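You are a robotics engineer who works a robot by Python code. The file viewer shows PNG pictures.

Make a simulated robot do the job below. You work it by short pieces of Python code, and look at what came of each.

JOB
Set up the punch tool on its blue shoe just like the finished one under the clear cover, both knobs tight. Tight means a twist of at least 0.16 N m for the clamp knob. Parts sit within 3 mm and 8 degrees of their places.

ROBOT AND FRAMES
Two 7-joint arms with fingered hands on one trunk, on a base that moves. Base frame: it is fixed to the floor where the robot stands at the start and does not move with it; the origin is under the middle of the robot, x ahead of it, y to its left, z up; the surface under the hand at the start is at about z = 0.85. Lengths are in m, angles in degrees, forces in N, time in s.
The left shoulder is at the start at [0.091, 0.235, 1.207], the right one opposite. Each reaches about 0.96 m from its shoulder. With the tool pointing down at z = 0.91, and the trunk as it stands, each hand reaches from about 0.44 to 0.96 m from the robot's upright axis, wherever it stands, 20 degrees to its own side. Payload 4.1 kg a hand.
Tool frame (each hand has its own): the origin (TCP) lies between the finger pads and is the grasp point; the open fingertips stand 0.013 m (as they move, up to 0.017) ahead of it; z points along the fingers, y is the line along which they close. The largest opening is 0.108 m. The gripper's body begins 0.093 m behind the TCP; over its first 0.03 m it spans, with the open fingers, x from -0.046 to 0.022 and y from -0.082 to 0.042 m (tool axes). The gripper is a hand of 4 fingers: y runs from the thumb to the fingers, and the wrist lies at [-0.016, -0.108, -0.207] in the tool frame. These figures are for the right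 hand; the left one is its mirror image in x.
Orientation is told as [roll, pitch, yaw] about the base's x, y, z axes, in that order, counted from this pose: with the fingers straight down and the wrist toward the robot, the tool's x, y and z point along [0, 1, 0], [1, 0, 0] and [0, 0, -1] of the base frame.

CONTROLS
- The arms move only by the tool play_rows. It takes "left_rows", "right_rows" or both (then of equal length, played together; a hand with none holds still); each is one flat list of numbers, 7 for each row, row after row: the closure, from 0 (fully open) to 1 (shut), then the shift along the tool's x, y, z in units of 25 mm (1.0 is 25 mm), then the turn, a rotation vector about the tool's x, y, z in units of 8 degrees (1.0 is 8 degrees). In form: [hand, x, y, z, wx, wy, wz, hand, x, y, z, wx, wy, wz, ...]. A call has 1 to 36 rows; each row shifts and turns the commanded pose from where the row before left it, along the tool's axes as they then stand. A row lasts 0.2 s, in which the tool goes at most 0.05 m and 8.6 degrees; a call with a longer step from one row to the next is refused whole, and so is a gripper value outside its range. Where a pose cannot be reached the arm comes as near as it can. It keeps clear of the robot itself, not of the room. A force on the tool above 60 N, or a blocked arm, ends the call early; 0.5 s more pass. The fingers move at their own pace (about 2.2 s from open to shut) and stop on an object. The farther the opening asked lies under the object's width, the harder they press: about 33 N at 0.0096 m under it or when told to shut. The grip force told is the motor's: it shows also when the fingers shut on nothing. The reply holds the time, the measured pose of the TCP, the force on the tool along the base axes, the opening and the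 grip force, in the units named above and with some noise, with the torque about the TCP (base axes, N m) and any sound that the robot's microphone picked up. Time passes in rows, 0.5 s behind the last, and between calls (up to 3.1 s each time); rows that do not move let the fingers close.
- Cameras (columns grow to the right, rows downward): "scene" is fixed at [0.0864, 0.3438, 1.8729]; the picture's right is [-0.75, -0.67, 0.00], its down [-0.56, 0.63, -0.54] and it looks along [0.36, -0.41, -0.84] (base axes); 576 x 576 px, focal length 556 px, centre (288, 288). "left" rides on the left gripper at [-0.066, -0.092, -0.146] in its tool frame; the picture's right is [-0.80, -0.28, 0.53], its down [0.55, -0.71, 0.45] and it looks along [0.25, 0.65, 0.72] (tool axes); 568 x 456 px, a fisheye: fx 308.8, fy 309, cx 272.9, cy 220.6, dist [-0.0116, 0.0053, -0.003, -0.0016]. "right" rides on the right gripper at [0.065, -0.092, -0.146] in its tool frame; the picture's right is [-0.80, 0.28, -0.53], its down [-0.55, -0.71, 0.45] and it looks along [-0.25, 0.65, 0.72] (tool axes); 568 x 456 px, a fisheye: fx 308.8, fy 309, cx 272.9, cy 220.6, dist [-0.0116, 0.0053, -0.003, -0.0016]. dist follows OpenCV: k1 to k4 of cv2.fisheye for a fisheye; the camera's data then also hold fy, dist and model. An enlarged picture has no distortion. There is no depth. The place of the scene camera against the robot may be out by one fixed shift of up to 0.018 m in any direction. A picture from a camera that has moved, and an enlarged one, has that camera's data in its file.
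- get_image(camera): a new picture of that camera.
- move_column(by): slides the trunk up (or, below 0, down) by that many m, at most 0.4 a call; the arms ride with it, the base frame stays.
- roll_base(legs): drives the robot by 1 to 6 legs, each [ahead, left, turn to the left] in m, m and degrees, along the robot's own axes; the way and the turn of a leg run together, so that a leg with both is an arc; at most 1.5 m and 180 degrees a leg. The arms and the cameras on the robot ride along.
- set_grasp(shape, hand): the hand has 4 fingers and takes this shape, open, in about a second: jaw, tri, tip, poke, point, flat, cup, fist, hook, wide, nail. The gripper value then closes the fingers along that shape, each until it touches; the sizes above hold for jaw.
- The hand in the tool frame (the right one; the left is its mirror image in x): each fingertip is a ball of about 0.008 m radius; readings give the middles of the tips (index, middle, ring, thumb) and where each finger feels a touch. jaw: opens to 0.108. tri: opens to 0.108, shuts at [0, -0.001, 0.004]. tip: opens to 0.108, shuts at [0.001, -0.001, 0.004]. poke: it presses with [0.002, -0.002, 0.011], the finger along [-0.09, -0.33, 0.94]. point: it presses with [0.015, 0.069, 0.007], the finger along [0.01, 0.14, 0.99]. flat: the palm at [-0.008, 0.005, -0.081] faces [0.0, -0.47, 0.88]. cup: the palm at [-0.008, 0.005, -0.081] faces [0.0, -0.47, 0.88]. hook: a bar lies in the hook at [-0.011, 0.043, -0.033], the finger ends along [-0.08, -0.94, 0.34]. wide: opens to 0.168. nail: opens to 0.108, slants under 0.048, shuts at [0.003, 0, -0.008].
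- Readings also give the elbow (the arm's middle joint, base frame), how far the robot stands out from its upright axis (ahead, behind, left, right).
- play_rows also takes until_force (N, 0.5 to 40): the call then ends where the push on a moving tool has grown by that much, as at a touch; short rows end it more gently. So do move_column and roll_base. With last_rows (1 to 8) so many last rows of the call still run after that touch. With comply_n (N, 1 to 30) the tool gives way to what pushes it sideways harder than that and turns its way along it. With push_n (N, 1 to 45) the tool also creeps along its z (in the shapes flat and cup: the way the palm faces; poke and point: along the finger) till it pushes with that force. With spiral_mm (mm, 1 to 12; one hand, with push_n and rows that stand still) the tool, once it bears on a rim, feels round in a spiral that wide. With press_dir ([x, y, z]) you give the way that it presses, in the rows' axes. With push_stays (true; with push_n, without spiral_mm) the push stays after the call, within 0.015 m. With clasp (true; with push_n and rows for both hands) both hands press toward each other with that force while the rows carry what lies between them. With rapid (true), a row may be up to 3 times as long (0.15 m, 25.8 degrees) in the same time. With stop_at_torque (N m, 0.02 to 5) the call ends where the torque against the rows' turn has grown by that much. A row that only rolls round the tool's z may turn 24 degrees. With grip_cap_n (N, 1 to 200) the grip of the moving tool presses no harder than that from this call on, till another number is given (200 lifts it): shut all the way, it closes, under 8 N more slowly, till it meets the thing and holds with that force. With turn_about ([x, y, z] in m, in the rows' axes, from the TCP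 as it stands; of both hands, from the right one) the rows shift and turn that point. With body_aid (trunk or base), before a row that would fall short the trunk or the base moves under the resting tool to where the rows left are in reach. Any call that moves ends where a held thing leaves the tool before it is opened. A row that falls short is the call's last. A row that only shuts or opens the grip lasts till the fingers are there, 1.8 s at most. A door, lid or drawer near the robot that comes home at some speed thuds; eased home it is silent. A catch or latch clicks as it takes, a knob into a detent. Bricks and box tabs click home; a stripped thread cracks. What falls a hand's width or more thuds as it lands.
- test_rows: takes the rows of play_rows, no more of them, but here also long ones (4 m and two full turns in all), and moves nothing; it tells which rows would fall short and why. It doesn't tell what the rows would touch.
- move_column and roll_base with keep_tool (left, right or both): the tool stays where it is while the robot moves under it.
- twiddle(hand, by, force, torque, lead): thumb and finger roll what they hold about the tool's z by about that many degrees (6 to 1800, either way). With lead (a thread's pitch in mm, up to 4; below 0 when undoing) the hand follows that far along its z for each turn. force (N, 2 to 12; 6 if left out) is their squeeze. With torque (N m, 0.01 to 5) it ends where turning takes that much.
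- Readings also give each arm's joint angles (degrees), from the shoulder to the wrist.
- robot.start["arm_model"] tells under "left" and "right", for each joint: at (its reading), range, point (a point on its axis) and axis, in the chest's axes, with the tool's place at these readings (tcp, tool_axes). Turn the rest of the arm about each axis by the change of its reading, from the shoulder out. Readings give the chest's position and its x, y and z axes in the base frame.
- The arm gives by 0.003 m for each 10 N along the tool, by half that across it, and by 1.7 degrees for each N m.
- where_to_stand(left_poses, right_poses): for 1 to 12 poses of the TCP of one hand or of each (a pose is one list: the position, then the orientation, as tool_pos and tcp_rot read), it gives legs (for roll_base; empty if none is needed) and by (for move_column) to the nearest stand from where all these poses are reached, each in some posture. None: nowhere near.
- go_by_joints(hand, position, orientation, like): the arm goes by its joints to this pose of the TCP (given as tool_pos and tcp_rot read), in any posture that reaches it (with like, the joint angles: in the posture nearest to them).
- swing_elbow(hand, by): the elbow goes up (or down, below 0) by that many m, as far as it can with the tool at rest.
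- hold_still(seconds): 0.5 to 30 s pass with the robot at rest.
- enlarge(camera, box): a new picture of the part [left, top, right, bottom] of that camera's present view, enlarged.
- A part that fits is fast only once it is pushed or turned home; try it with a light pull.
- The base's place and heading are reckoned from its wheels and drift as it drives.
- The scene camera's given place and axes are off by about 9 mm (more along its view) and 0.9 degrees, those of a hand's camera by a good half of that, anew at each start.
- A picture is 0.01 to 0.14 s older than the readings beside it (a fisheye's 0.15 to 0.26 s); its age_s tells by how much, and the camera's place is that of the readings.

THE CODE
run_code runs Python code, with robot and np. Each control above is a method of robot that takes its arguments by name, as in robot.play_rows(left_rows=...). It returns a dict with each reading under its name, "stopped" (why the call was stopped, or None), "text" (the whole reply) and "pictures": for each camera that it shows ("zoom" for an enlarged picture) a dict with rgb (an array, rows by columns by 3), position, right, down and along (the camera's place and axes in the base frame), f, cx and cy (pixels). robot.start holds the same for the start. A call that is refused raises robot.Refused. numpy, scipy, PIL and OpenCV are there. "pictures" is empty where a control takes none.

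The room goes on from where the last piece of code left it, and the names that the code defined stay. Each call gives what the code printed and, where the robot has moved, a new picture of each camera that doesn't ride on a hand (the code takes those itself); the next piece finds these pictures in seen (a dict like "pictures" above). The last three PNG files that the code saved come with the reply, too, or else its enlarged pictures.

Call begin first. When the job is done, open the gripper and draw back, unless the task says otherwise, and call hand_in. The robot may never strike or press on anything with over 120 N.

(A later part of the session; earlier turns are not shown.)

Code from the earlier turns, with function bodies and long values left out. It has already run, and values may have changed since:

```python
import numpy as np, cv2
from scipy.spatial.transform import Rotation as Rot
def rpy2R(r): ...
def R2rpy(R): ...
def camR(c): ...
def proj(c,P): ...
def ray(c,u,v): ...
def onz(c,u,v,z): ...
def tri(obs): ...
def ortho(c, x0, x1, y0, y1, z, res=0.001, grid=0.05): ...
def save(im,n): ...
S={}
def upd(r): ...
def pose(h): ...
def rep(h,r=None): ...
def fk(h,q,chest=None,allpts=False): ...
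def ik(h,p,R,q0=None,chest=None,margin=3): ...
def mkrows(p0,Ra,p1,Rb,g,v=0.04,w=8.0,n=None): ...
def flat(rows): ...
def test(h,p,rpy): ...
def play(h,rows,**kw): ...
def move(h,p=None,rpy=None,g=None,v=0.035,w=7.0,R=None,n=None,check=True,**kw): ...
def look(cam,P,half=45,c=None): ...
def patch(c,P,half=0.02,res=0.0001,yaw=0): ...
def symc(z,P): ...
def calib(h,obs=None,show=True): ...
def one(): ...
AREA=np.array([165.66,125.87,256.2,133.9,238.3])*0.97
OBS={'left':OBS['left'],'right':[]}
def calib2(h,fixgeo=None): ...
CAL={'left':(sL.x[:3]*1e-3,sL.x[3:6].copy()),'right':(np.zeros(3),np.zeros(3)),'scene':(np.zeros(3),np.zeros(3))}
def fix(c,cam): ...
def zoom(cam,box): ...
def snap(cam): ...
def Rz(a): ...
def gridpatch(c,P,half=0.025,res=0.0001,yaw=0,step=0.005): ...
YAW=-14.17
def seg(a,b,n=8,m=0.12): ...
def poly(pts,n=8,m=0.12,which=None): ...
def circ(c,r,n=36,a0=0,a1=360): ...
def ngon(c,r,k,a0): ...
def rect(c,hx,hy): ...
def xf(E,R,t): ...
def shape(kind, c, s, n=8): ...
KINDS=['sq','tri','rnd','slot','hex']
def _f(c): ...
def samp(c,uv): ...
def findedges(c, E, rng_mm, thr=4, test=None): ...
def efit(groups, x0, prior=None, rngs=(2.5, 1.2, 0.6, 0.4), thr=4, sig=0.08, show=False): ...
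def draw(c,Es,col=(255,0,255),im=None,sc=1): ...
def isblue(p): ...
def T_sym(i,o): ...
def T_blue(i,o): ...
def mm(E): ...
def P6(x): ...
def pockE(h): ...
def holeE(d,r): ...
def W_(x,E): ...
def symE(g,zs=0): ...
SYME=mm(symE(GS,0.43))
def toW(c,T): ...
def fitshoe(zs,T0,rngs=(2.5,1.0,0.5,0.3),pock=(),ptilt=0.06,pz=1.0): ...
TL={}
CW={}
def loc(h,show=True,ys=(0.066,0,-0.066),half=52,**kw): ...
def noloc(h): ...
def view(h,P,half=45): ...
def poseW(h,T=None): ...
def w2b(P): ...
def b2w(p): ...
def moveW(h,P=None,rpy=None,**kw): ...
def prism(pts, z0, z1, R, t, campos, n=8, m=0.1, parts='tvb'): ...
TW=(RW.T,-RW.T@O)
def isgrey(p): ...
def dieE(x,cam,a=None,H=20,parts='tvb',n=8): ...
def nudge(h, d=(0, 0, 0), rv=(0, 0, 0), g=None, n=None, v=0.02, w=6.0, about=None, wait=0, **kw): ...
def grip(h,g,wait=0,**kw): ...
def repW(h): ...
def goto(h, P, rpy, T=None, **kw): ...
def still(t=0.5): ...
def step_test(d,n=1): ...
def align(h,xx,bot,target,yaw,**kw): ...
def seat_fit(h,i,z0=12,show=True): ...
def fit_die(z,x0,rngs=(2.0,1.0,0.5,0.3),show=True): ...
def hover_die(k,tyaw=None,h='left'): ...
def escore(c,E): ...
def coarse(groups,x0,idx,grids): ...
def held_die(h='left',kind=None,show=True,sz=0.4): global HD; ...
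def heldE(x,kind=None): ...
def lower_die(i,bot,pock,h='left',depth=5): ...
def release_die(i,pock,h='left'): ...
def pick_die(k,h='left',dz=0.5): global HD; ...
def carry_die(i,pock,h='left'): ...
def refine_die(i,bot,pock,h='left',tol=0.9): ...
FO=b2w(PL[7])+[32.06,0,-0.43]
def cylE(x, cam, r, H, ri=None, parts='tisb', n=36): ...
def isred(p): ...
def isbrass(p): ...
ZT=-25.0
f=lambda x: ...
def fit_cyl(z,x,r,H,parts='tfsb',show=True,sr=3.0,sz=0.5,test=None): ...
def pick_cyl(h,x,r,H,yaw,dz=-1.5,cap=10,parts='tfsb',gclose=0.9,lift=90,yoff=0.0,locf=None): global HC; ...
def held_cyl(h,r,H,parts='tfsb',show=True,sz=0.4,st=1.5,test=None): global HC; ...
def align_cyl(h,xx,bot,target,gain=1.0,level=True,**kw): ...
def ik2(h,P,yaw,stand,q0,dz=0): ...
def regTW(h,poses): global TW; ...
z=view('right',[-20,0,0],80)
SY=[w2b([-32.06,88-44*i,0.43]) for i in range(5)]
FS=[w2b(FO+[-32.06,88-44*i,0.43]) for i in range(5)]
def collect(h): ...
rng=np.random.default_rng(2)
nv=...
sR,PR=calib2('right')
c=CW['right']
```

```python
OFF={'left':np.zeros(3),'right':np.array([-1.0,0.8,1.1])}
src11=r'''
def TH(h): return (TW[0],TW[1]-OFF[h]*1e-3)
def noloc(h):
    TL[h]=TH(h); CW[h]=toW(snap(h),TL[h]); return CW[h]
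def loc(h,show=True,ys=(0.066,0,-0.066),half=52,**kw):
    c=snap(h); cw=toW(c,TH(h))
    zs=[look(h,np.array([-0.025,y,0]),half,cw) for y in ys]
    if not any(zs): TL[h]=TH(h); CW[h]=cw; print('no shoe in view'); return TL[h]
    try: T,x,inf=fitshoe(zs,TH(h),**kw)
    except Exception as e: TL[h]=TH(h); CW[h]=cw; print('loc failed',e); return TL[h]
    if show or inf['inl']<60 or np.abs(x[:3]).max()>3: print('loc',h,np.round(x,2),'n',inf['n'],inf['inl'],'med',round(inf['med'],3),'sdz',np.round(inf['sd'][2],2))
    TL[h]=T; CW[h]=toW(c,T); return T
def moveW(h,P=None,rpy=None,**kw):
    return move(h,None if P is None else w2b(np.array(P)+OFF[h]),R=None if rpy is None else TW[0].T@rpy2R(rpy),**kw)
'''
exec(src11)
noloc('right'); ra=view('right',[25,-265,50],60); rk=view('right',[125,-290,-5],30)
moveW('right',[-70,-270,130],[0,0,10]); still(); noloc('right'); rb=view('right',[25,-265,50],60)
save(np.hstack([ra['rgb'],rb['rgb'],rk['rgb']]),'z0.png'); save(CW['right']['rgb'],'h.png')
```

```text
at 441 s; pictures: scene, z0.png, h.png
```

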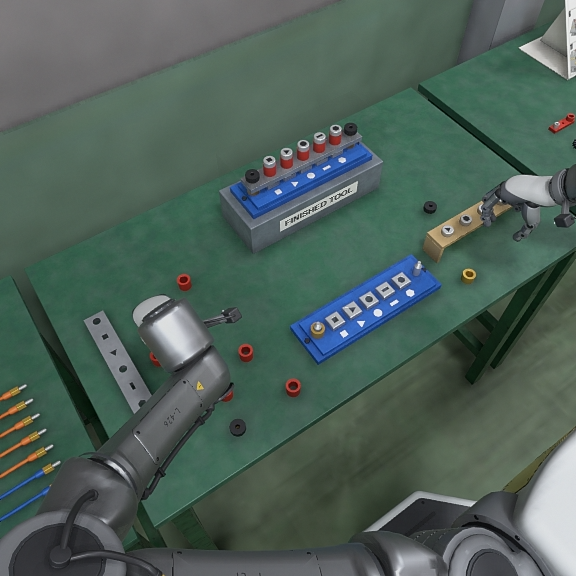

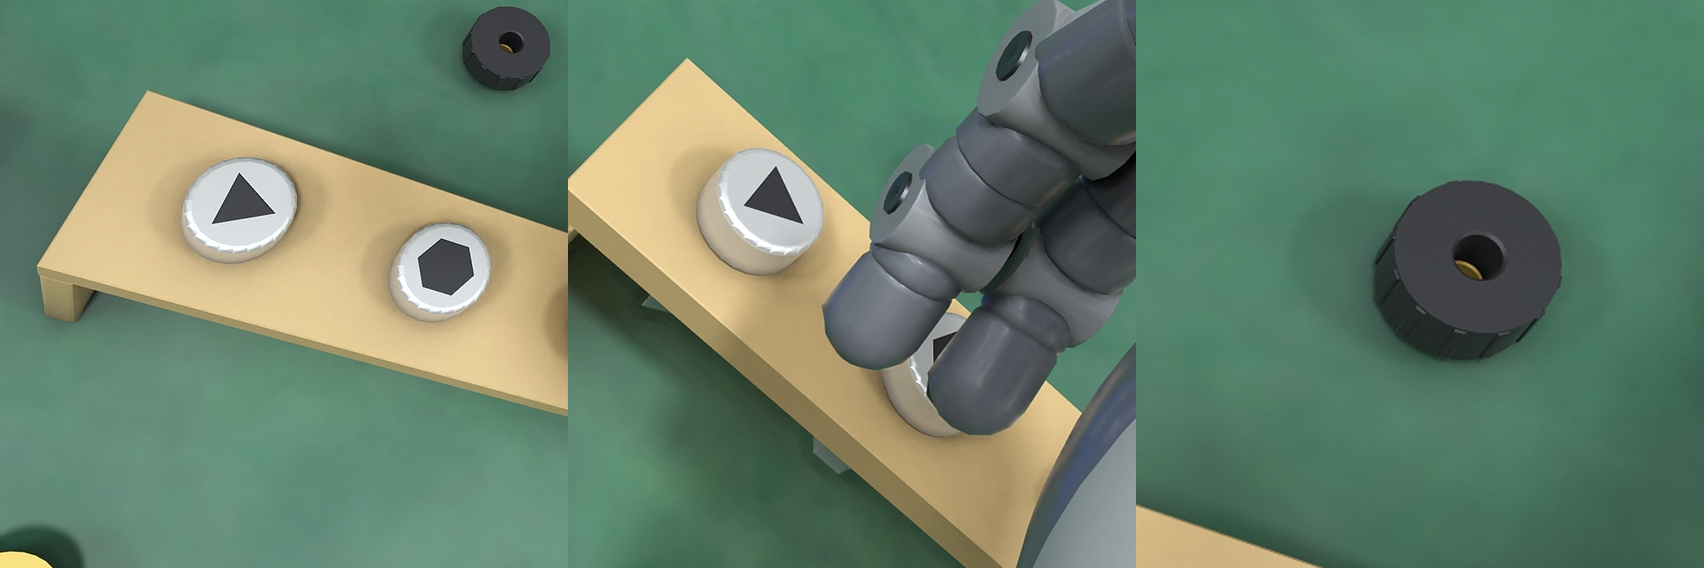

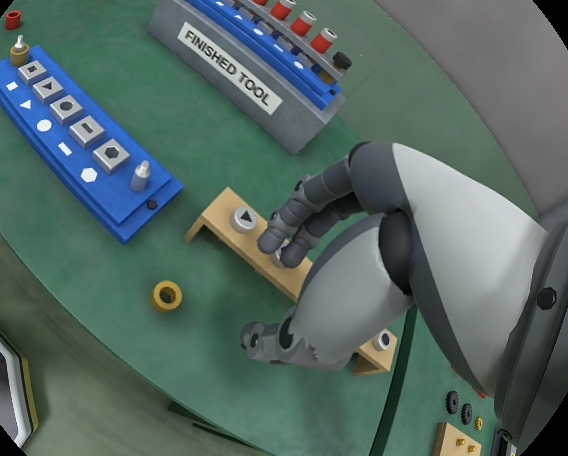

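```python
for a_,b_ in[((148,91),(687-568,58)),((37,268),(568-568,190)),((239,173),(777-568,166)),((211,224),(744-568,205)),((275,213),(803-568,224))]:
    P,e=tri([(ra,*a_),(rb,*b_)]); print(np.round(P*1e3,1),e)
S2=onz(CW['right'],167,294,-0.005)*1e3; print(S2)
xs2,im=fit_cyl(view('right',S2,40),S2,14,20,sr=5); save(im,'z0.png')
K2=onz(rk,1478-1136,257,-0.003)*1e3; print(K2)
print(test('right',w2b([xs2[0],xs2[1],-6]),[0,0,YAW+0]).split('\n')[0]); print(test('right',w2b([xs2[0],xs2[1],-6]),[0,0,YAW+20]).split('\n')[0])
```

```text
[  54.5 -205.9   34.4] [array([1.2, 0.7]), array([-0.8, -1.2])]
[   4.  -206.6   35.6] [array([4.1, 2.1]), array([-2.9, -4.1])]
[  36.7 -236.5   47.2] [array([1.6, 1. ]), array([-1.2, -1.8])]
[  22.3 -236.3   47.1] [array([1.6, 0.9]), array([-1.2, -1.7])]
[  29.9 -248.8   46.4] [array([1.5, 0.9]), array([-1.2, -1.7])]
[ -64.9008 -230.3952   -5.    ]
cyl [ -64.5  -231.92   -6.35] 92 91 0.018
[ 130.4387 -296.2239   -3.    ]
every row is in reach
every row is in reach
at 441 s; pictures: scene, z0.png
```

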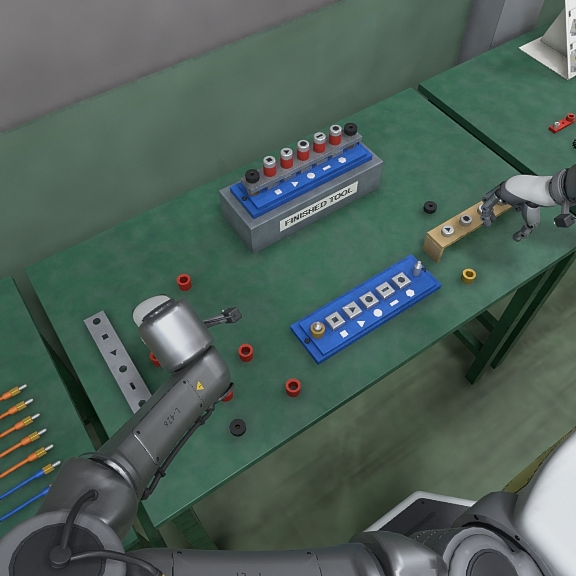

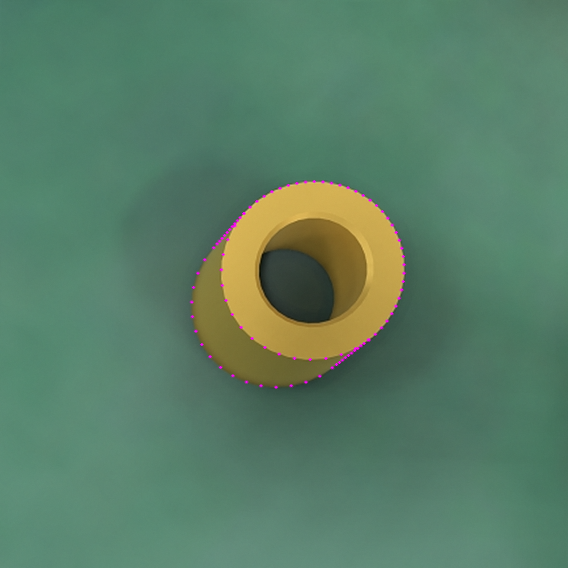

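```python
moveW('right',[0,-132,120],[0,0,0])
moveW('left',[40,200,130],[0,0,-40]); moveW('left',[70,150,90],[25,0,-80]) if False else None
moveW('left',[60,140,110],[0,-25,-75]); still(); noloc('left'); noloc('right'); P,R=poseW('right')
z=view('left',P+[-10,0,45],85)
def sideview(c,P,ax=(1,0,0),half=0.1,res=0.0003,step=0.01):
    n=int(2*half/res); t=(np.arange(n)+.5)*res-half; A,B=np.meshgrid(-t,t,indexing='ij')
    W=np.array(P)*1e-3+B[...,None]*np.array(ax)+A[...,None]*np.array([0,0,1.]); uv=(proj(c,W)-.5).astype(np.float32)
    im=cv2.remap(c['rgb'],uv[...,0],uv[...,1],cv2.INTER_LINEAR); k=int(half/step)
    for i in range(-k,k+1):
        for j in range(-k,k+1): cv2.circle(im,(int(n/2+i*step/res),int(n/2+j*step/res)),3 if i==j==0 else 1,(255,0,0) if i==j==0 else (255,255,0),-1)
    return im
save(sideview(z,P+[0,10,0],(-1,0,0)),'z0.png'); save(CW['left']['rgb'],'h.png')
```

```text
at 447 s; pictures: scene, z0.png, h.png
```

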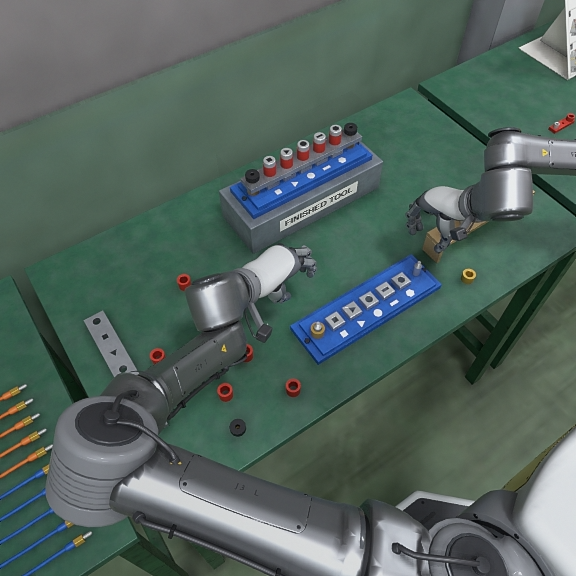

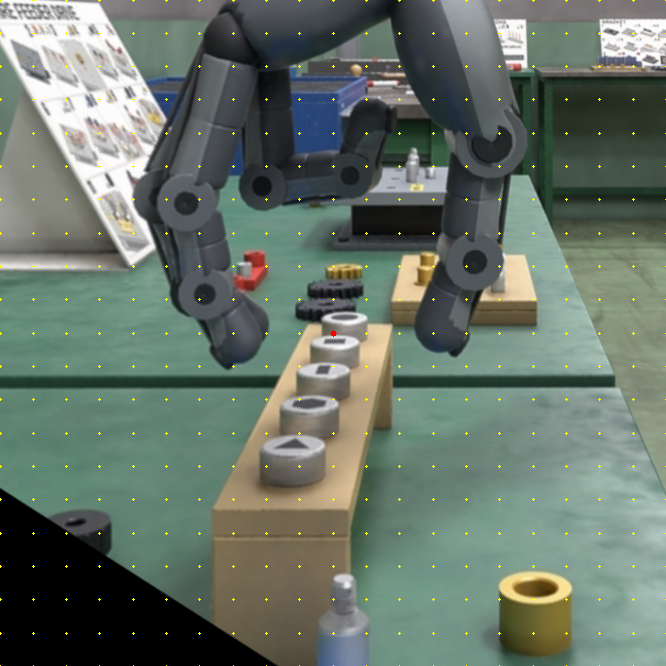

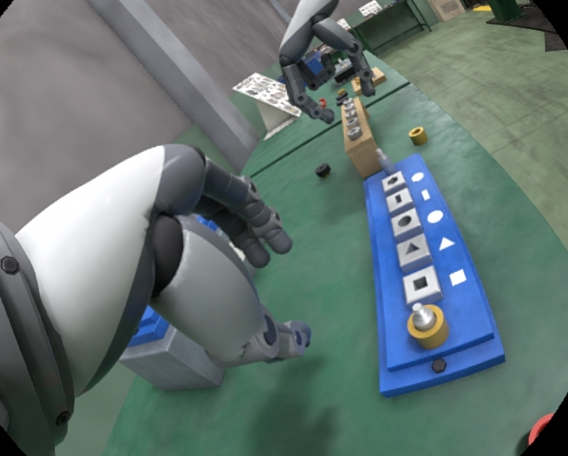

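```python
grip('right',0.6)
moveW('right',[-66,-232,110],[0,0,5])
im0=pick_cyl('right',[-64.5,-232,-5],14,20,5,lift=100)
moveW('right',[0,-132,85],[0,0,0]); still(); loc('right'); repW('right')
xx,bot,im=held_cyl('right',14,20); save(np.hstack([im0,im]),'z0.png')
```

```text
cyl [ -64.01 -230.79   -5.21] 92 91 0.017
cyl [ -65.83 -231.1    -4.59] 92 90 0.016
err [-0.9  0.5  1.9]
cyl [ -64.82 -233.26   -7.04] 92 90 0.017
err [ 0.1 -1.  -2. ]
cyl [ -65.73 -230.92   -6.28] 92 91 0.019
err [-1.   0.4  2.1]
cyl [ -65.48 -231.2    -6.24] 71 65 0.041
right t 458.3 W [ -64.7 -231.4  -10.1] [ 0.3  -0.1   5.05] F [-0.1 -0.3  0.7] T [ 0.01  0.02 -0.01] w 0.0216 g 10.0 stop: None
[[0.0078, 0.0116, 0.0037], [-0.0078, 0.0106, 0.0039], None, [-0.0007, -0.0142, 0.0033]]
part in tool [ 0.3332 -0.7123 -3.8371]
right t 460.7 W [ -66.8 -230.1   92.6] [ 0.3  -0.1   5.05] F [-0.1 -0.2 -1.6] T [-0.01  0.01  0.03] w 0.0213 g 10.3 stop: None
loc right [-0.04 -0.34 -1.26 -0.05  0.01 -0.14] n 208 208 med 0.015 sdz 0.06
right t 462.5 W [   3.9 -132.    84.2] [-0.05  0.09  0.5 ] F [ 0.1 -0.5 -0.2] T [ 0.02  0.01 -0.02] w 0.0213 g 10.0 stop: None
cyl [   3.72 -131.41   87.75    0.9     1.82] shift [ 0.52  0.23 -0.26  1.25  1.64] bottom [   3.09 -131.1    67.76] 74 65 sd [0.08 0.05 0.13 0.11 0.14]
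at 463 s; pictures: scene, z0.png
```

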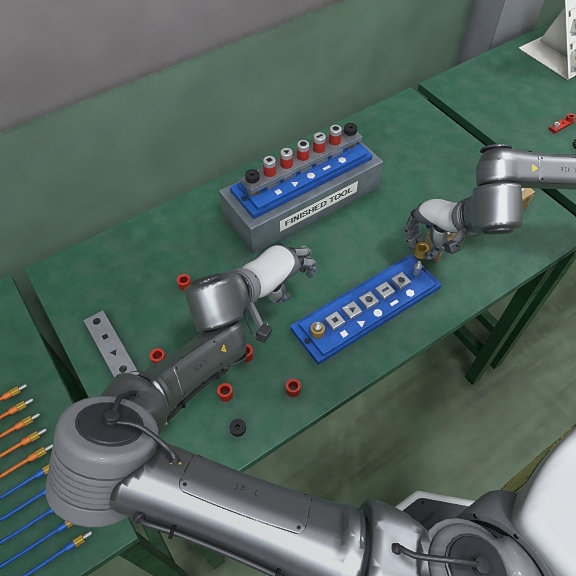

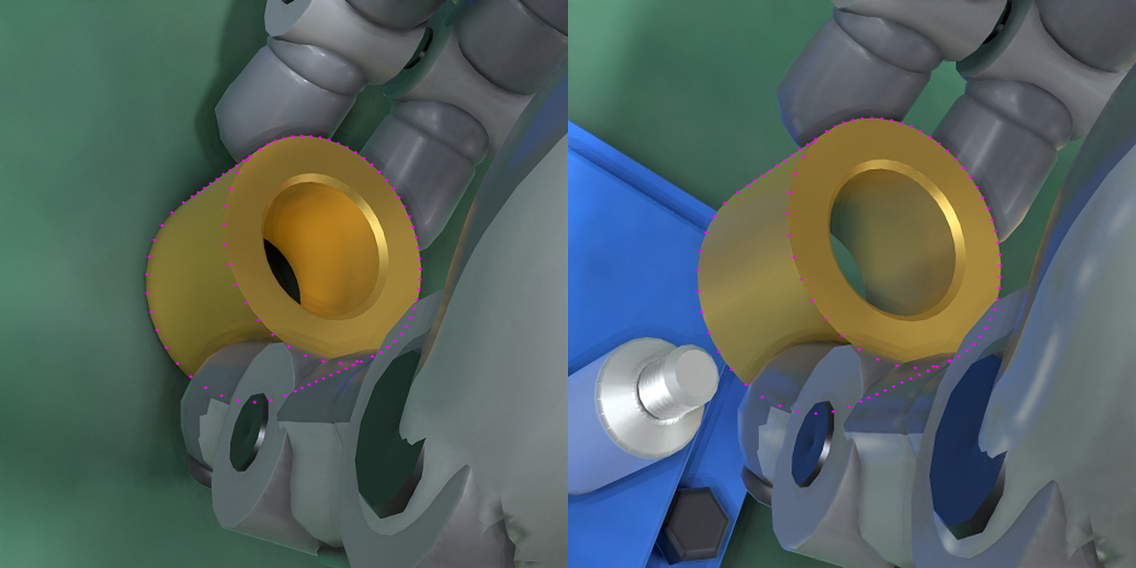

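```python
h='right'
align_cyl(h,xx,bot,[0,-132,45],v=0.006); still(); loc(h); xx,bot,im=held_cyl(h,14,20)
align_cyl(h,xx,bot,[0,-132,34],v=0.003,until_force=3,level=False); still(); loc(h); xx,bot,im0=held_cyl(h,14,20)
align_cyl(h,xx,bot,[0,-132,22],v=0.002,until_force=4,level=False); still(); loc(h); repW(h); xx,bot,im=held_cyl(h,14,20)
if bot[2]<25:
    nudge(h,[0,0,-bot[2]-2],v=0.002,until_force=4); still(); loc(h); repW(h); xx,bot,im0=held_cyl(h,14,20)
    if bot[2]<4.5:
        grip(h,0.58,wait=1); nudge(h,[0,0,55],v=0.01); still(); loc(h)
        xx,im=fit_cyl(view(h,[0,-132,15],50),[0,-132,20],14,20,sz=2)
save(np.hstack([im0,im]),'z0.png')
```

```text
loc right [ 1.74 -0.3   0.41 -0.02  0.01 -0.23] n 136 136 med 0.013 sdz 0.06
cyl [  -1.26 -132.4    64.7    -0.15   -0.06] shift [ 2.69  0.11  1.06  0.18 -0.27] bottom [  -1.24 -132.46   44.7 ] 75 67 sd [0.08 0.05 0.12 0.11 0.14]
loc right [ 0.7   0.19 -0.11 -0.    0.01 -0.15] n 131 131 med 0.01 sdz 0.06
cyl [   0.59 -131.77   53.82   -0.16    0.22] shift [-1.72  0.33 -1.13 -0.    0.27] bottom [   0.51 -131.83   33.82] 75 68 sd [0.08 0.05 0.12 0.11 0.14]
loc right [ 0.08 -0.22 -0.52  0.03  0.   -0.09] n 124 124 med 0.009 sdz 0.07
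right t 468.4 W [  -0.8 -133.4   39. ] [-1.23 -1.5   0.04] F [ 1.8  0.6 -0.5] T [ 0.04 -0.03  0.  ] w 0.0198 g 10.5 stop: None
cyl [  -0.24 -131.62   41.85   -1.73    0.23] shift [-0.13  0.75 -0.65 -1.64  0.  ] bottom [  -0.33 -132.22   21.86] 78 70 sd [0.08 0.05 0.12 0.11 0.12]
STOPPED stopped in row 12 (right hand): the force on the tool changed by as much as was asked; the commanded pose now lies on the row's line, as far along as the tool got
loc right [-0.89  0.49  0.07  0.01  0.01 -0.02] n 118 118 med 0.009 sdz 0.07
right t 472.0 W [  -0.3 -134.3   16.7] [-1.11 -1.61  0.07] F [4.1 1.4 0.3] T [ 0.04 -0.05  0.  ] w 0.0199 g 10.3 stop: None
cyl [  -0.03 -132.46   19.77    0.03   -0.  ] shift [-0.31  0.06  0.23  1.65 -0.13] bottom [  -0.03 -132.45   -0.23] 79 66 sd [0.09 0.05 0.13 0.11 0.14]
loc right [ 0.35 -1.31 -1.   -0.01  0.01 -0.13] n 140 140 med 0.009 sdz 0.07
cyl [  -0.26 -132.37   20.1 ] 86 86 0.014
at 476 s; pictures: scene, z0.png
```

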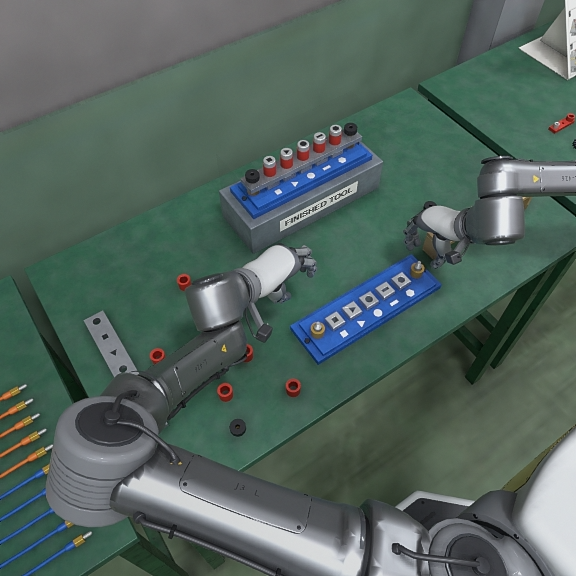

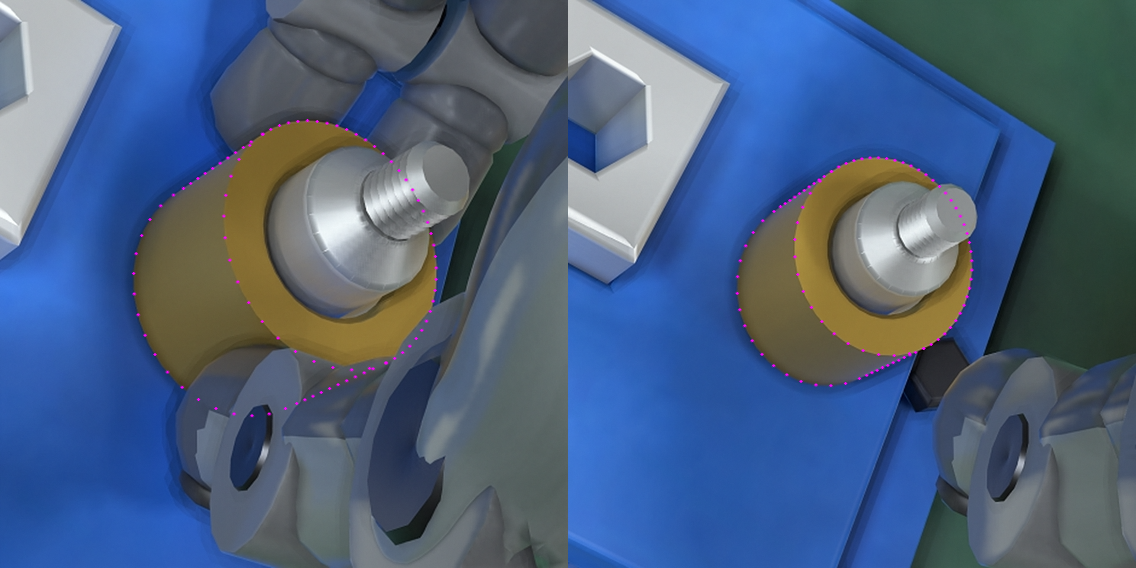

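```python
moveW('right',[0,-200,170],[0,0,0])
moveW('left',[60,300,170],[0,0,-40]); moveW('left',[150,560,130],[0,0,-60]); still(); noloc('left'); c=CW['left']
save(c['rgb'],'h.png'); save(ortho(c,-0.12,0.36,0.2,0.6,-0.015,0.0006,0.025),'o.png')
```

```text
at 483 s; pictures: scene, h.png, o.png
```

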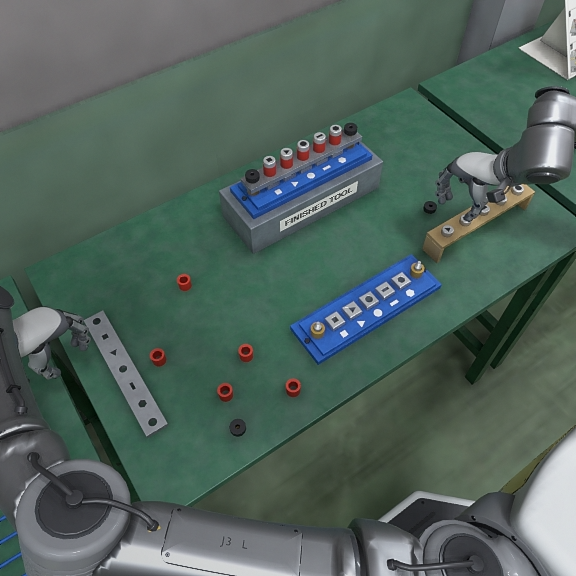

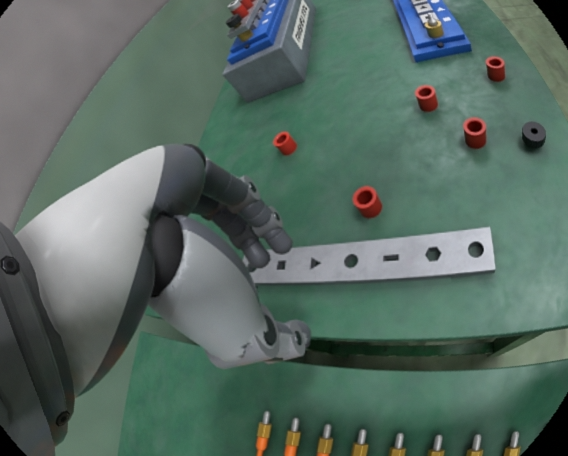

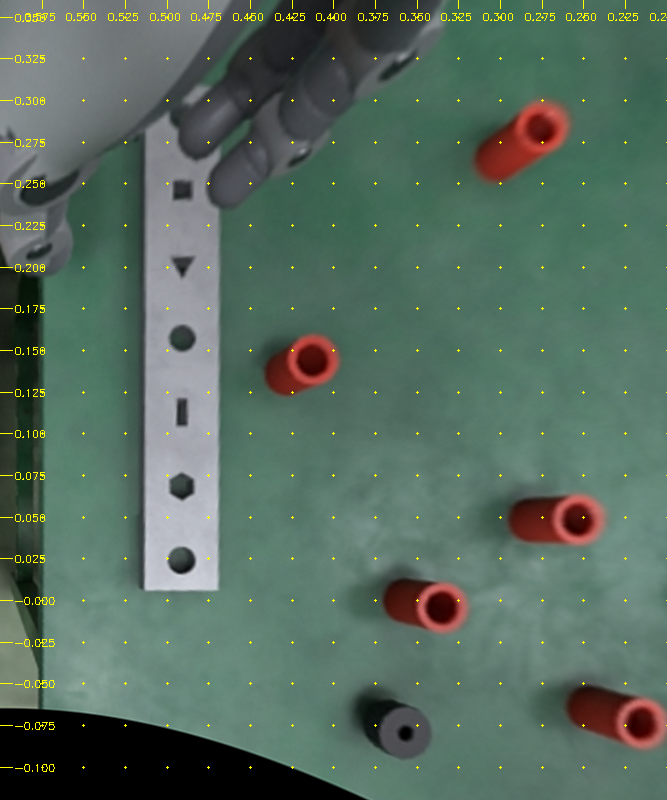

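```python
zp=[view('left',[x_,491,-15],48) for x_ in(200,110,40)]
PH={'sq':8.1,'tri':8.8,'rnd':8.2,'slot':(3.3,8.3),'hex':8.6}
def plate_holes(hs,rp): return np.vstack([shape(k,[0,88-44*i,0],hs[k]) for i,k in enumerate(KINDS)]+[circ([0,132,0],rp),circ([0,-132,0],rp)])
def plateE(x,cam,g,parts='tvbf',holes=True):
    R,t=P6(x); E=[prism(rect([0,0,0],g[0],g[1]),-g[2],0,R,t,cam['position'],n=40,m=0.02,parts=parts)]
    if holes: E.append(plate_holes({'sq':g[3],'tri':g[4],'rnd':g[5],'slot':g[6:8],'hex':g[8]},g[9]))
    return xf(mm(np.vstack(E)),R,t)
gr=[(z,lambda x,z=z:plateE([x[0],x[1],ZT+x[5],0,0,x[2]],z,x[3:],parts='tbf'),None) for z in zp]
xpl,inf=efit(gr,[157,491,-90,22,150,10,8.1,8.8,8.2,3.3,8.3,8.6,8.3],rngs=(2,1,0.5,0.3),show=True)
save(np.hstack([draw(g[0],g[1](xpl)) for g in gr]),'z0.png')
zs_=view('left',[138,423,-8],36)
f=lambda x: cylE([x[0],x[1],ZT+x[3],0,0,0],zs_,x[2],x[3],x[4],parts='tfsbi')
p0=onz(CW['left'],365,195,0.005)*1e3; print(p0)
xs,inf=efit([(zs_,f,None)],[p0[0],p0[1],14,30,9.3],rngs=(2,1,0.5,0.3),show=True)
zk=view('left',[-78,362,-12],30)
save(np.hstack([draw(zs_,f(xs)),zk['rgb']]),'z1.png')
```

```text
[155.8015 492.459  -90.0795  21.9073 149.685   11.7327   8.1449   8.9407   7.9647   3.2643   8.2702   8.5034   8.3046] {'n': 404, 'inl': 389, 'med': 0.04145988272838243, 'sd': array([0.0098, 0.0145, 0.0059, 0.0168, 0.0153, 0.0325, 0.0302, 0.045 , 0.013 , 0.021 , 0.02  , 0.0126, 0.0122])}
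[136.5763 423.8069   5.    ]
[138.5609 423.2945  13.9627  24.969   10.0364] {'n': 128, 'inl': 118, 'med': 0.016203270474787722, 'sd': array([0.0196, 0.0351, 0.0118, 0.059 , 0.0182])}
at 483 s; pictures: z0.png, z1.png
```

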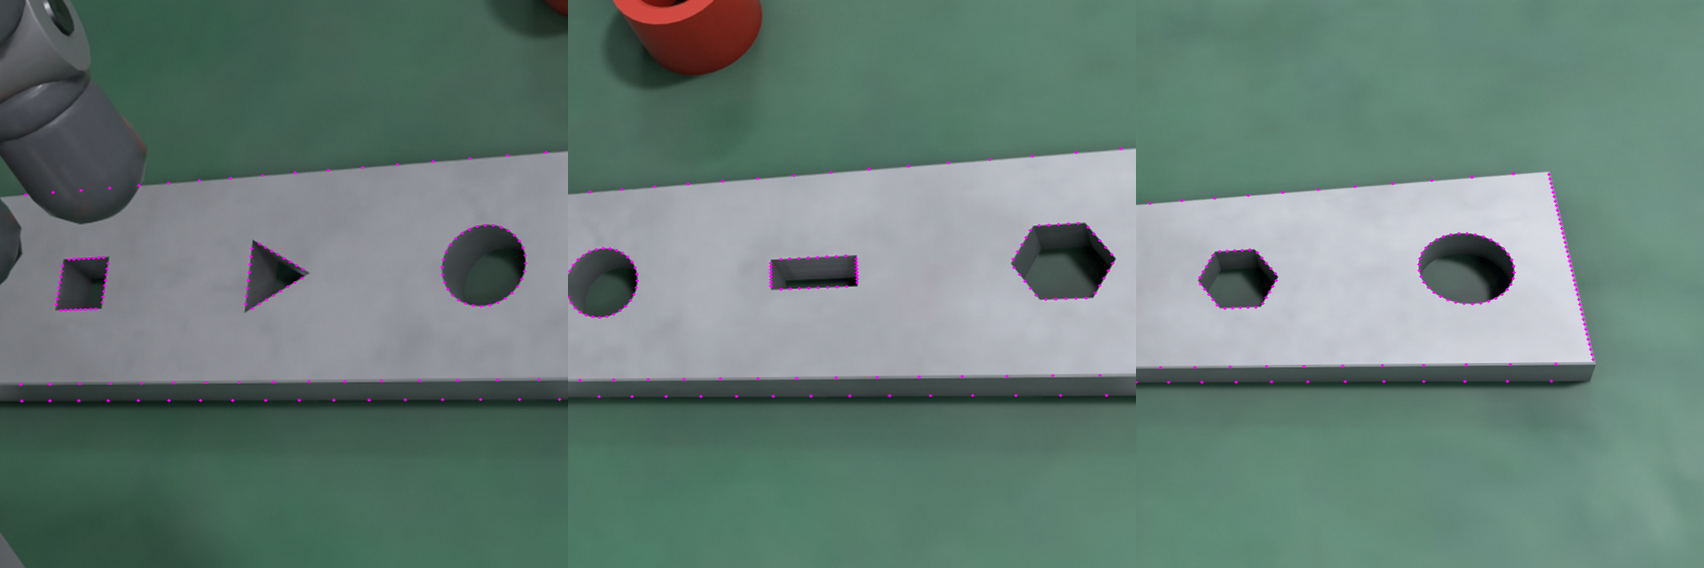

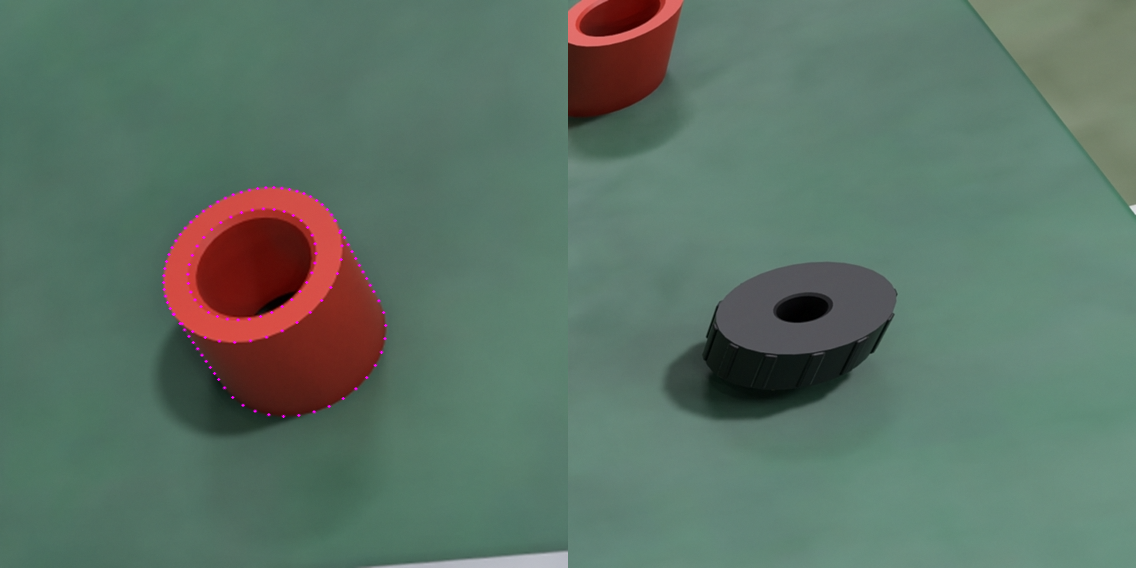

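```python
GP=np.array([22,150,12,8.15,8.95,8.0,3.27,8.28,8.52,8.3])
def fit_plate(h,x0,free=(0,1,2,5),sig=None,ys=(-10,-70,-125),show=True,rngs=(2.5,1.2,0.6,0.3),half=45,search=False):
    x0=np.array(x0,float); R,t=P6(x0); zs=[view(h,(t*1e3+R@[0,y,0]),half) for y in ys]; zs=[z for z in zs if z]; free=list(free)
    def full(y): x=x0.copy(); x[free]=y; return x
    gr=[(z,lambda y,z=z:plateE(full(y),z,GP,parts='tbf'),None) for z in zs]
    sg=np.array([3,3,0.7,1,1,2.] if sig is None else sig)[free]
    y,inf=efit(gr,x0[free],prior=lambda y:(y-x0[free])/sg,rngs=rngs,thr=2)
    if show: print('plate',np.round(full(y),2),inf['n'],inf['inl'],round(inf['med'],3),'sd',np.round(inf['sd'],2))
    return full(y),np.hstack([draw(g[0],g[1](y)) for g in gr])
grip('left',0.5)
XP=np.array([155.8,492.5,-13,0,0,-90.08])
moveW('left',[156,494,90],[0,0,-90]); moveW('left',[156,494,22],[0,0,-90.1],v=0.015); still(); noloc('left'); repW('left')
XP,im=fit_plate('left',XP); save(im,'z0.png'); save(CW['left']['rgb'],'h.png'); print(S['left_fingertips'],S['left_joint angles'])
```

```text
left t 487.8 W [154.7 493.   21.5] [  0.1   -0.1  -90.05] F [-0.3 -0.3  0.5] T [ 0.02 -0.   -0.02] w 0.052 g 0.1 stop: None
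plate [157.18 493.47 -14.55   0.     0.   -90.2 ] 266 223 0.066 sd [0.01 0.02 0.03 0.01]
[[-0.0093, 0.034, 0.0036], [0.0086, 0.0346, 0.0039], [0.0273, -0.0083, -0.0598], [0.0028, -0.0343, 0.003]] [77.9, 54.0, -85.8, 42.8, 140.7, -79.9, -94.7]
at 488 s; pictures: scene, z0.png, h.png
```

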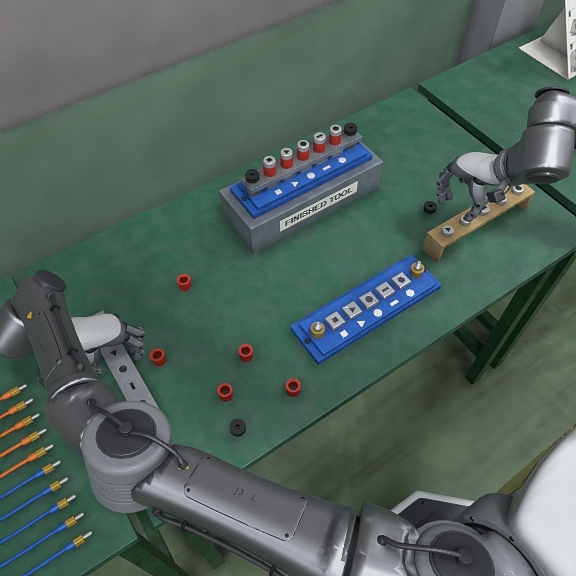

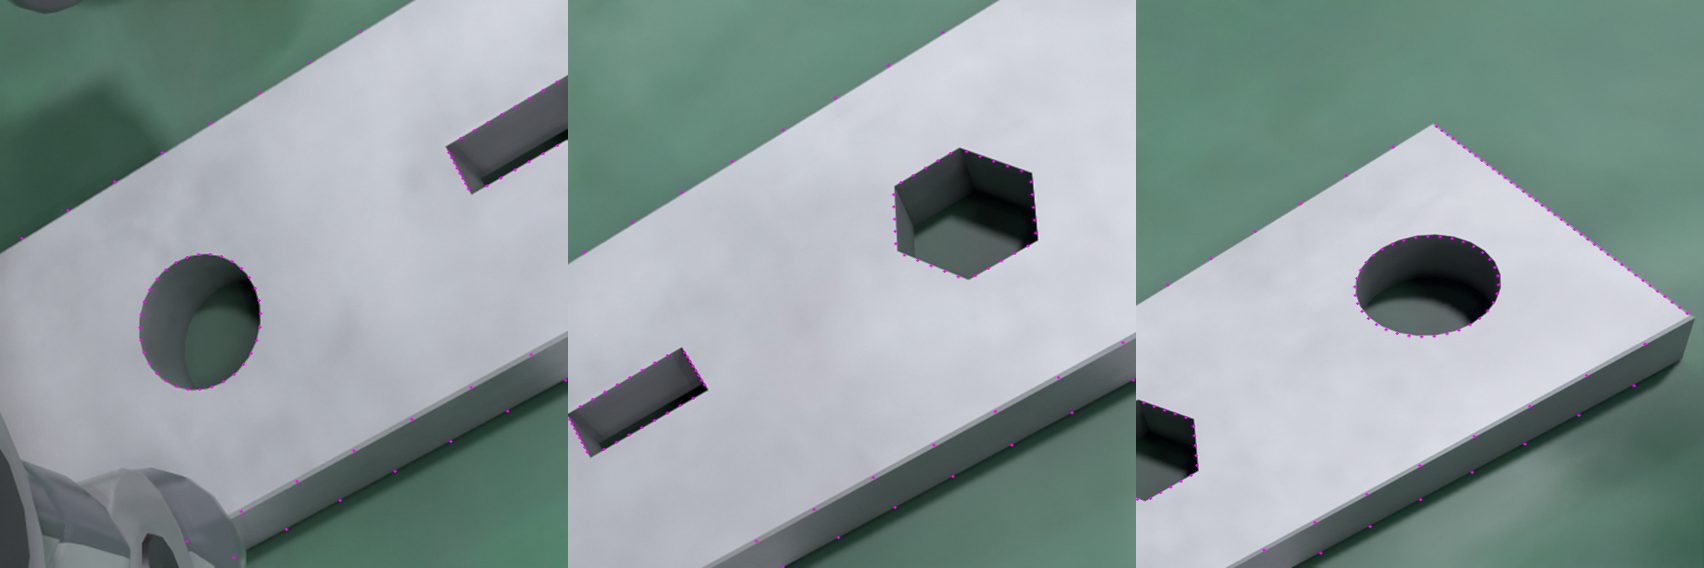

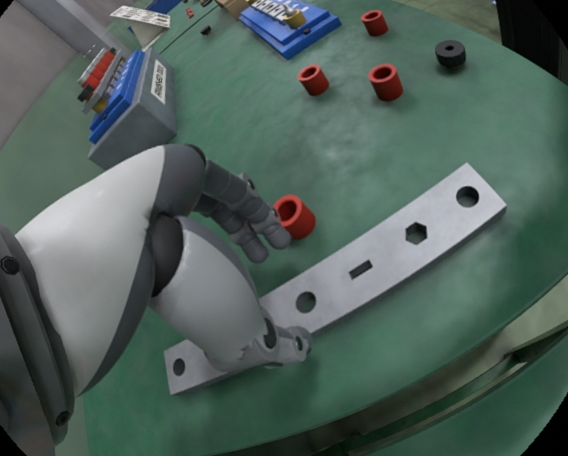

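```python
h='left'
T_=lambda X: np.array([X[0]+0.5,X[1]+1.0,0])
goto(h,T_(XP)+[0,0,4],[0,0,XP[5]],v=0.004,until_force=3); still(); noloc(h); XP,im=fit_plate(h,XP,free=range(6),sig=[3,3,1,.15,.15,2]); repW(h)
P,R=poseW(h); e=T_(XP)-P; print(e)
nudge(h,[e[0]*.6,e[1]*.6,-8],v=0.002,until_force=3); still(); noloc(h); XP,im=fit_plate(h,XP,free=range(6),sig=[3,3,1,.15,.15,2]); repW(h); print(S.get('left_touch'))
z=view(h,[145,450,-5],60); z2=look('scene',w2b([150,460,-5]),48); save(np.hstack([z['rgb'],z2['rgb'][:568]]),'z0.png')
```

```text
plate [156.27 493.86 -13.35   0.28  -0.14 -90.  ] 249 212 0.037 sd [0.01 0.04 0.07 0.03 0.08 0.02]
left t 489.8 W [158.1 494.3   4.4] [ -0.4    0.3  -90.05] F [-0.7 -0.2  0.5] T [0.01 0.   0.04] w 0.052 g 0.0 stop: None
[-1.2979  0.5506 -4.4261]
plate [156.78 493.45 -13.09   0.3   -0.15 -89.86] 245 209 0.036 sd [0.01 0.04 0.07 0.03 0.08 0.02]
left t 491.8 W [157.2 496.1  -3. ] [ -0.4    0.3  -90.15] F [-0.6 -0.2  0. ] T [ 0.01 -0.05 -0.01] w 0.052 g 0.0 stop: None
[[-0.0053, 0.0128, 0.0043], [0.0066, 0.0128, 0.0037], None, [-0.0006, -0.0128, 0.0029]]
at 492 s; pictures: scene, z0.png
```

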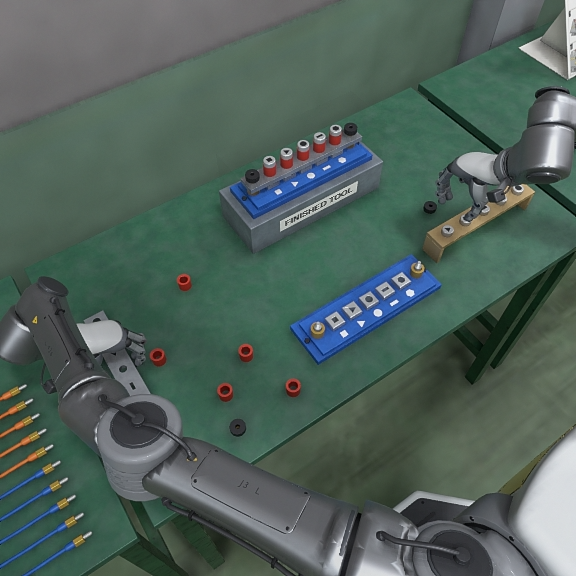

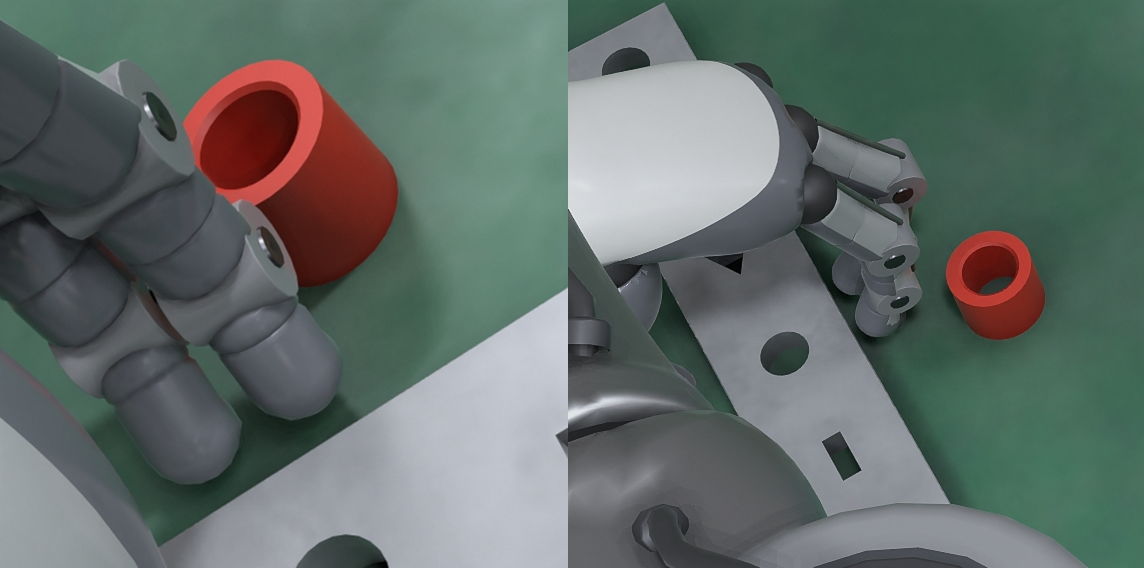

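```python
def upd(r):
    if 'clock' in r:
        for k in [k for k in S if k.endswith('_touch') or 'sound' in k]: S.pop(k)
    for k,v in r.items():
        if k not in('pictures','text'): S[k]=v
    for l in r.get('text','').split('\n'):
        if any(w in l.lower() for w in('sound','hear','click','thud','crack')): print('  >>',l)
    return r
nudge(h,[0,-1.5,-13],v=0.001,until_force=2.5); still(); noloc(h); XP,im=fit_plate(h,XP,free=range(6),sig=[3,3,1,.15,.15,2]); repW(h); print(S.get('left_touch'))
grip(h,0.85,wait=3,grip_cap_n=26); still(); noloc(h); XP,im=fit_plate(h,XP,free=range(6),sig=[3,3,1,.5,.5,2]); repW(h); print(S.get('left_touch'))
P,R=poseW(h); Rd,td=P6(XP); HP=(R.T@Rd,R.T@(td*1e3-P)); print('plate in tool',HP[1])
def held_plate(h,**kw):
    global HP
    P,R=poseW(h); x0=np.r_[P+R@HP[1],Rot.from_matrix(R@HP[0]).as_euler('xyz',degrees=True)]
    x,im=fit_plate(h,x0,free=range(6),sig=[3,3,1.5,3,3,3],**kw); Rd,td=P6(x); HP=(R.T@Rd,R.T@(td*1e3-P)); return x,im
nudge(h,[0,0,8],v=0.002); still(1.0); noloc(h); repW(h); print(S.get('left_touch'),S['left_mean force']); x,im=held_plate(h,rngs=(4,2.5,1.2,0.6,0.3)); print(HP[1]); save(im,'z0.png')
```

```text
STOPPED stopped in row 13 (left hand): the force on the tool changed by as much as was asked; the commanded pose now lies on the row's line, as far along as the tool got
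plate [156.58 493.94 -13.45   0.24  -0.04 -89.77] 228 189 0.042 sd [0.01 0.04 0.07 0.03 0.08 0.02]
left t 495.4 W [158.1 493.9 -11.9] [ -0.4    0.2  -90.05] F [ 0.7 -0.   2. ] T [-0.1  -0.02  0.03] w 0.0535 g 0.1 stop: None
[None, [0.0146, 0.0331, 0.0135], None, None]
plate [156.88 493.78 -13.25   0.28   0.08 -90.01] 227 190 0.042 sd [0.01 0.04 0.06 0.03 0.08 0.02]
left t 497.8 W [158.7 493.6 -12.2] [ -0.5    0.2  -90.05] F [ 1.5 -0.1  1.3] T [-0.05  0.05  0.  ] w 0.0359 g 26.0 stop: None
[[-0.0105, 0.0234, 0.0058], [0.0101, 0.0218, 0.0035], None, [0.0018, -0.0215, 0.0031]]
plate in tool [-1.7631 -0.1521  1.0956]
left t 500.1 W [159.7 494.4  -8.9] [ -0.5    0.2  -90.15] F [  0.3   0.2 -10.3] T [ 0.02  0.01 -0.01] w 0.0351 g 26.1 stop: None
[[-0.0096, 0.0226, 0.0038], [0.0091, 0.0214, 0.0038], None, [0.0022, -0.0224, 0.0033]] [0.01, -0.04, -11.25]
plate [156.87 494.38 -11.     1.18   0.19 -90.02] 227 192 0.039 sd [0.02 0.04 0.07 0.03 0.09 0.02]
[-2.8093  0.0366  2.1479]
at 500 s; pictures: scene, z0.png
```

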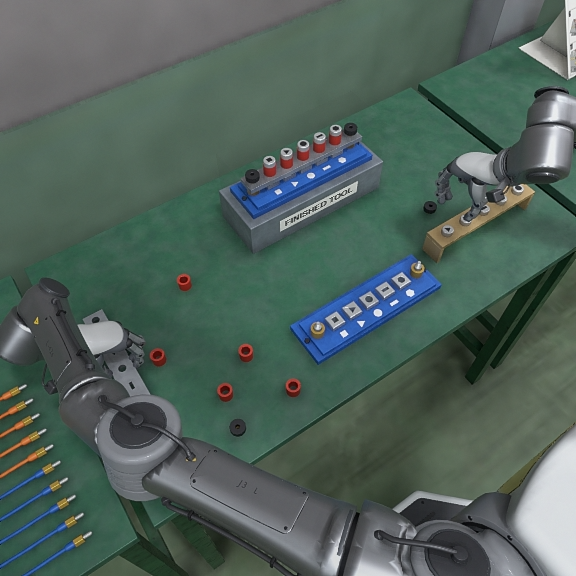

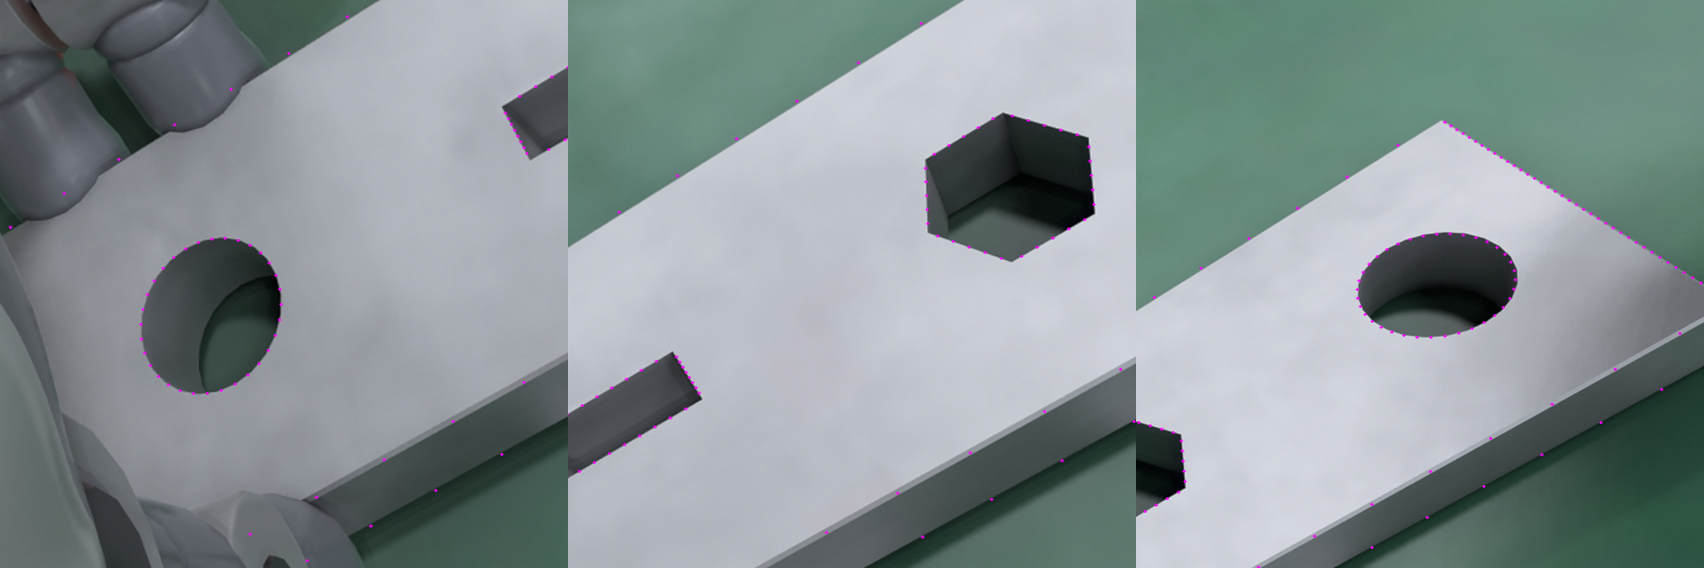

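```python
nudge(h,[0,0,12],v=0.002)
for i in range(3):
    still(3.0); noloc(h); repW(h); print(S.get('left_touch'),S['left_mean force']); x,im=held_plate(h,rngs=(4,2.5,1.2,0.6,0.3)); print(HP[1])
save(im,'z0.png')
```

```text
left t 505.5 W [158.  493.2   7.6] [ -0.5    0.2  -90.25] F [ -0.3   0.4 -11. ] T [ 0.02 -0.03 -0.03] w 0.0351 g 26.7 stop: None
[[-0.0101, 0.0221, 0.0043], [0.0107, 0.0215, 0.0044], None, [0.0022, -0.0221, 0.0029]] [0.11, 0.02, -10.96]
plate [156.58 495.05   4.97   2.61  -0.14 -90.09] 227 194 0.036 sd [0.02 0.04 0.07 0.03 0.08 0.02]
[-1.4441 -1.8679  2.6715]
left t 508.5 W [158.  493.2   7.5] [ -0.5    0.2  -90.25] F [ -0.3  -0.6 -10.4] T [0.   0.03 0.03] w 0.0353 g 26.0 stop: None
[[-0.0092, 0.0224, 0.0039], [0.0091, 0.0214, 0.004], None, [0.002, -0.0218, 0.0024]] [-0.14, 0.0, -11.08]
plate [156.6  495.31   5.15   2.    -0.54 -90.19] 225 203 0.044 sd [0.02 0.04 0.07 0.03 0.08 0.02]
[-1.4308 -2.1257  2.3988]
left t 511.5 W [158.  493.2   7.6] [ -0.5    0.2  -90.25] F [ -0.5   0.3 -11.4] T [ 0.01  0.04 -0.03] w 0.0353 g 25.9 stop: None
[[-0.0099, 0.0222, 0.0047], [0.0107, 0.0218, 0.0046], None, [0.0019, -0.022, 0.003]] [0.04, -0.17, -11.09]
plate [156.6  495.35   5.12   1.81  -0.5  -90.21] 229 205 0.045 sd [0.02 0.04 0.07 0.03 0.08 0.02]
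[-1.4317 -2.1722  2.5256]
at 512 s; pictures: scene, z0.png
```

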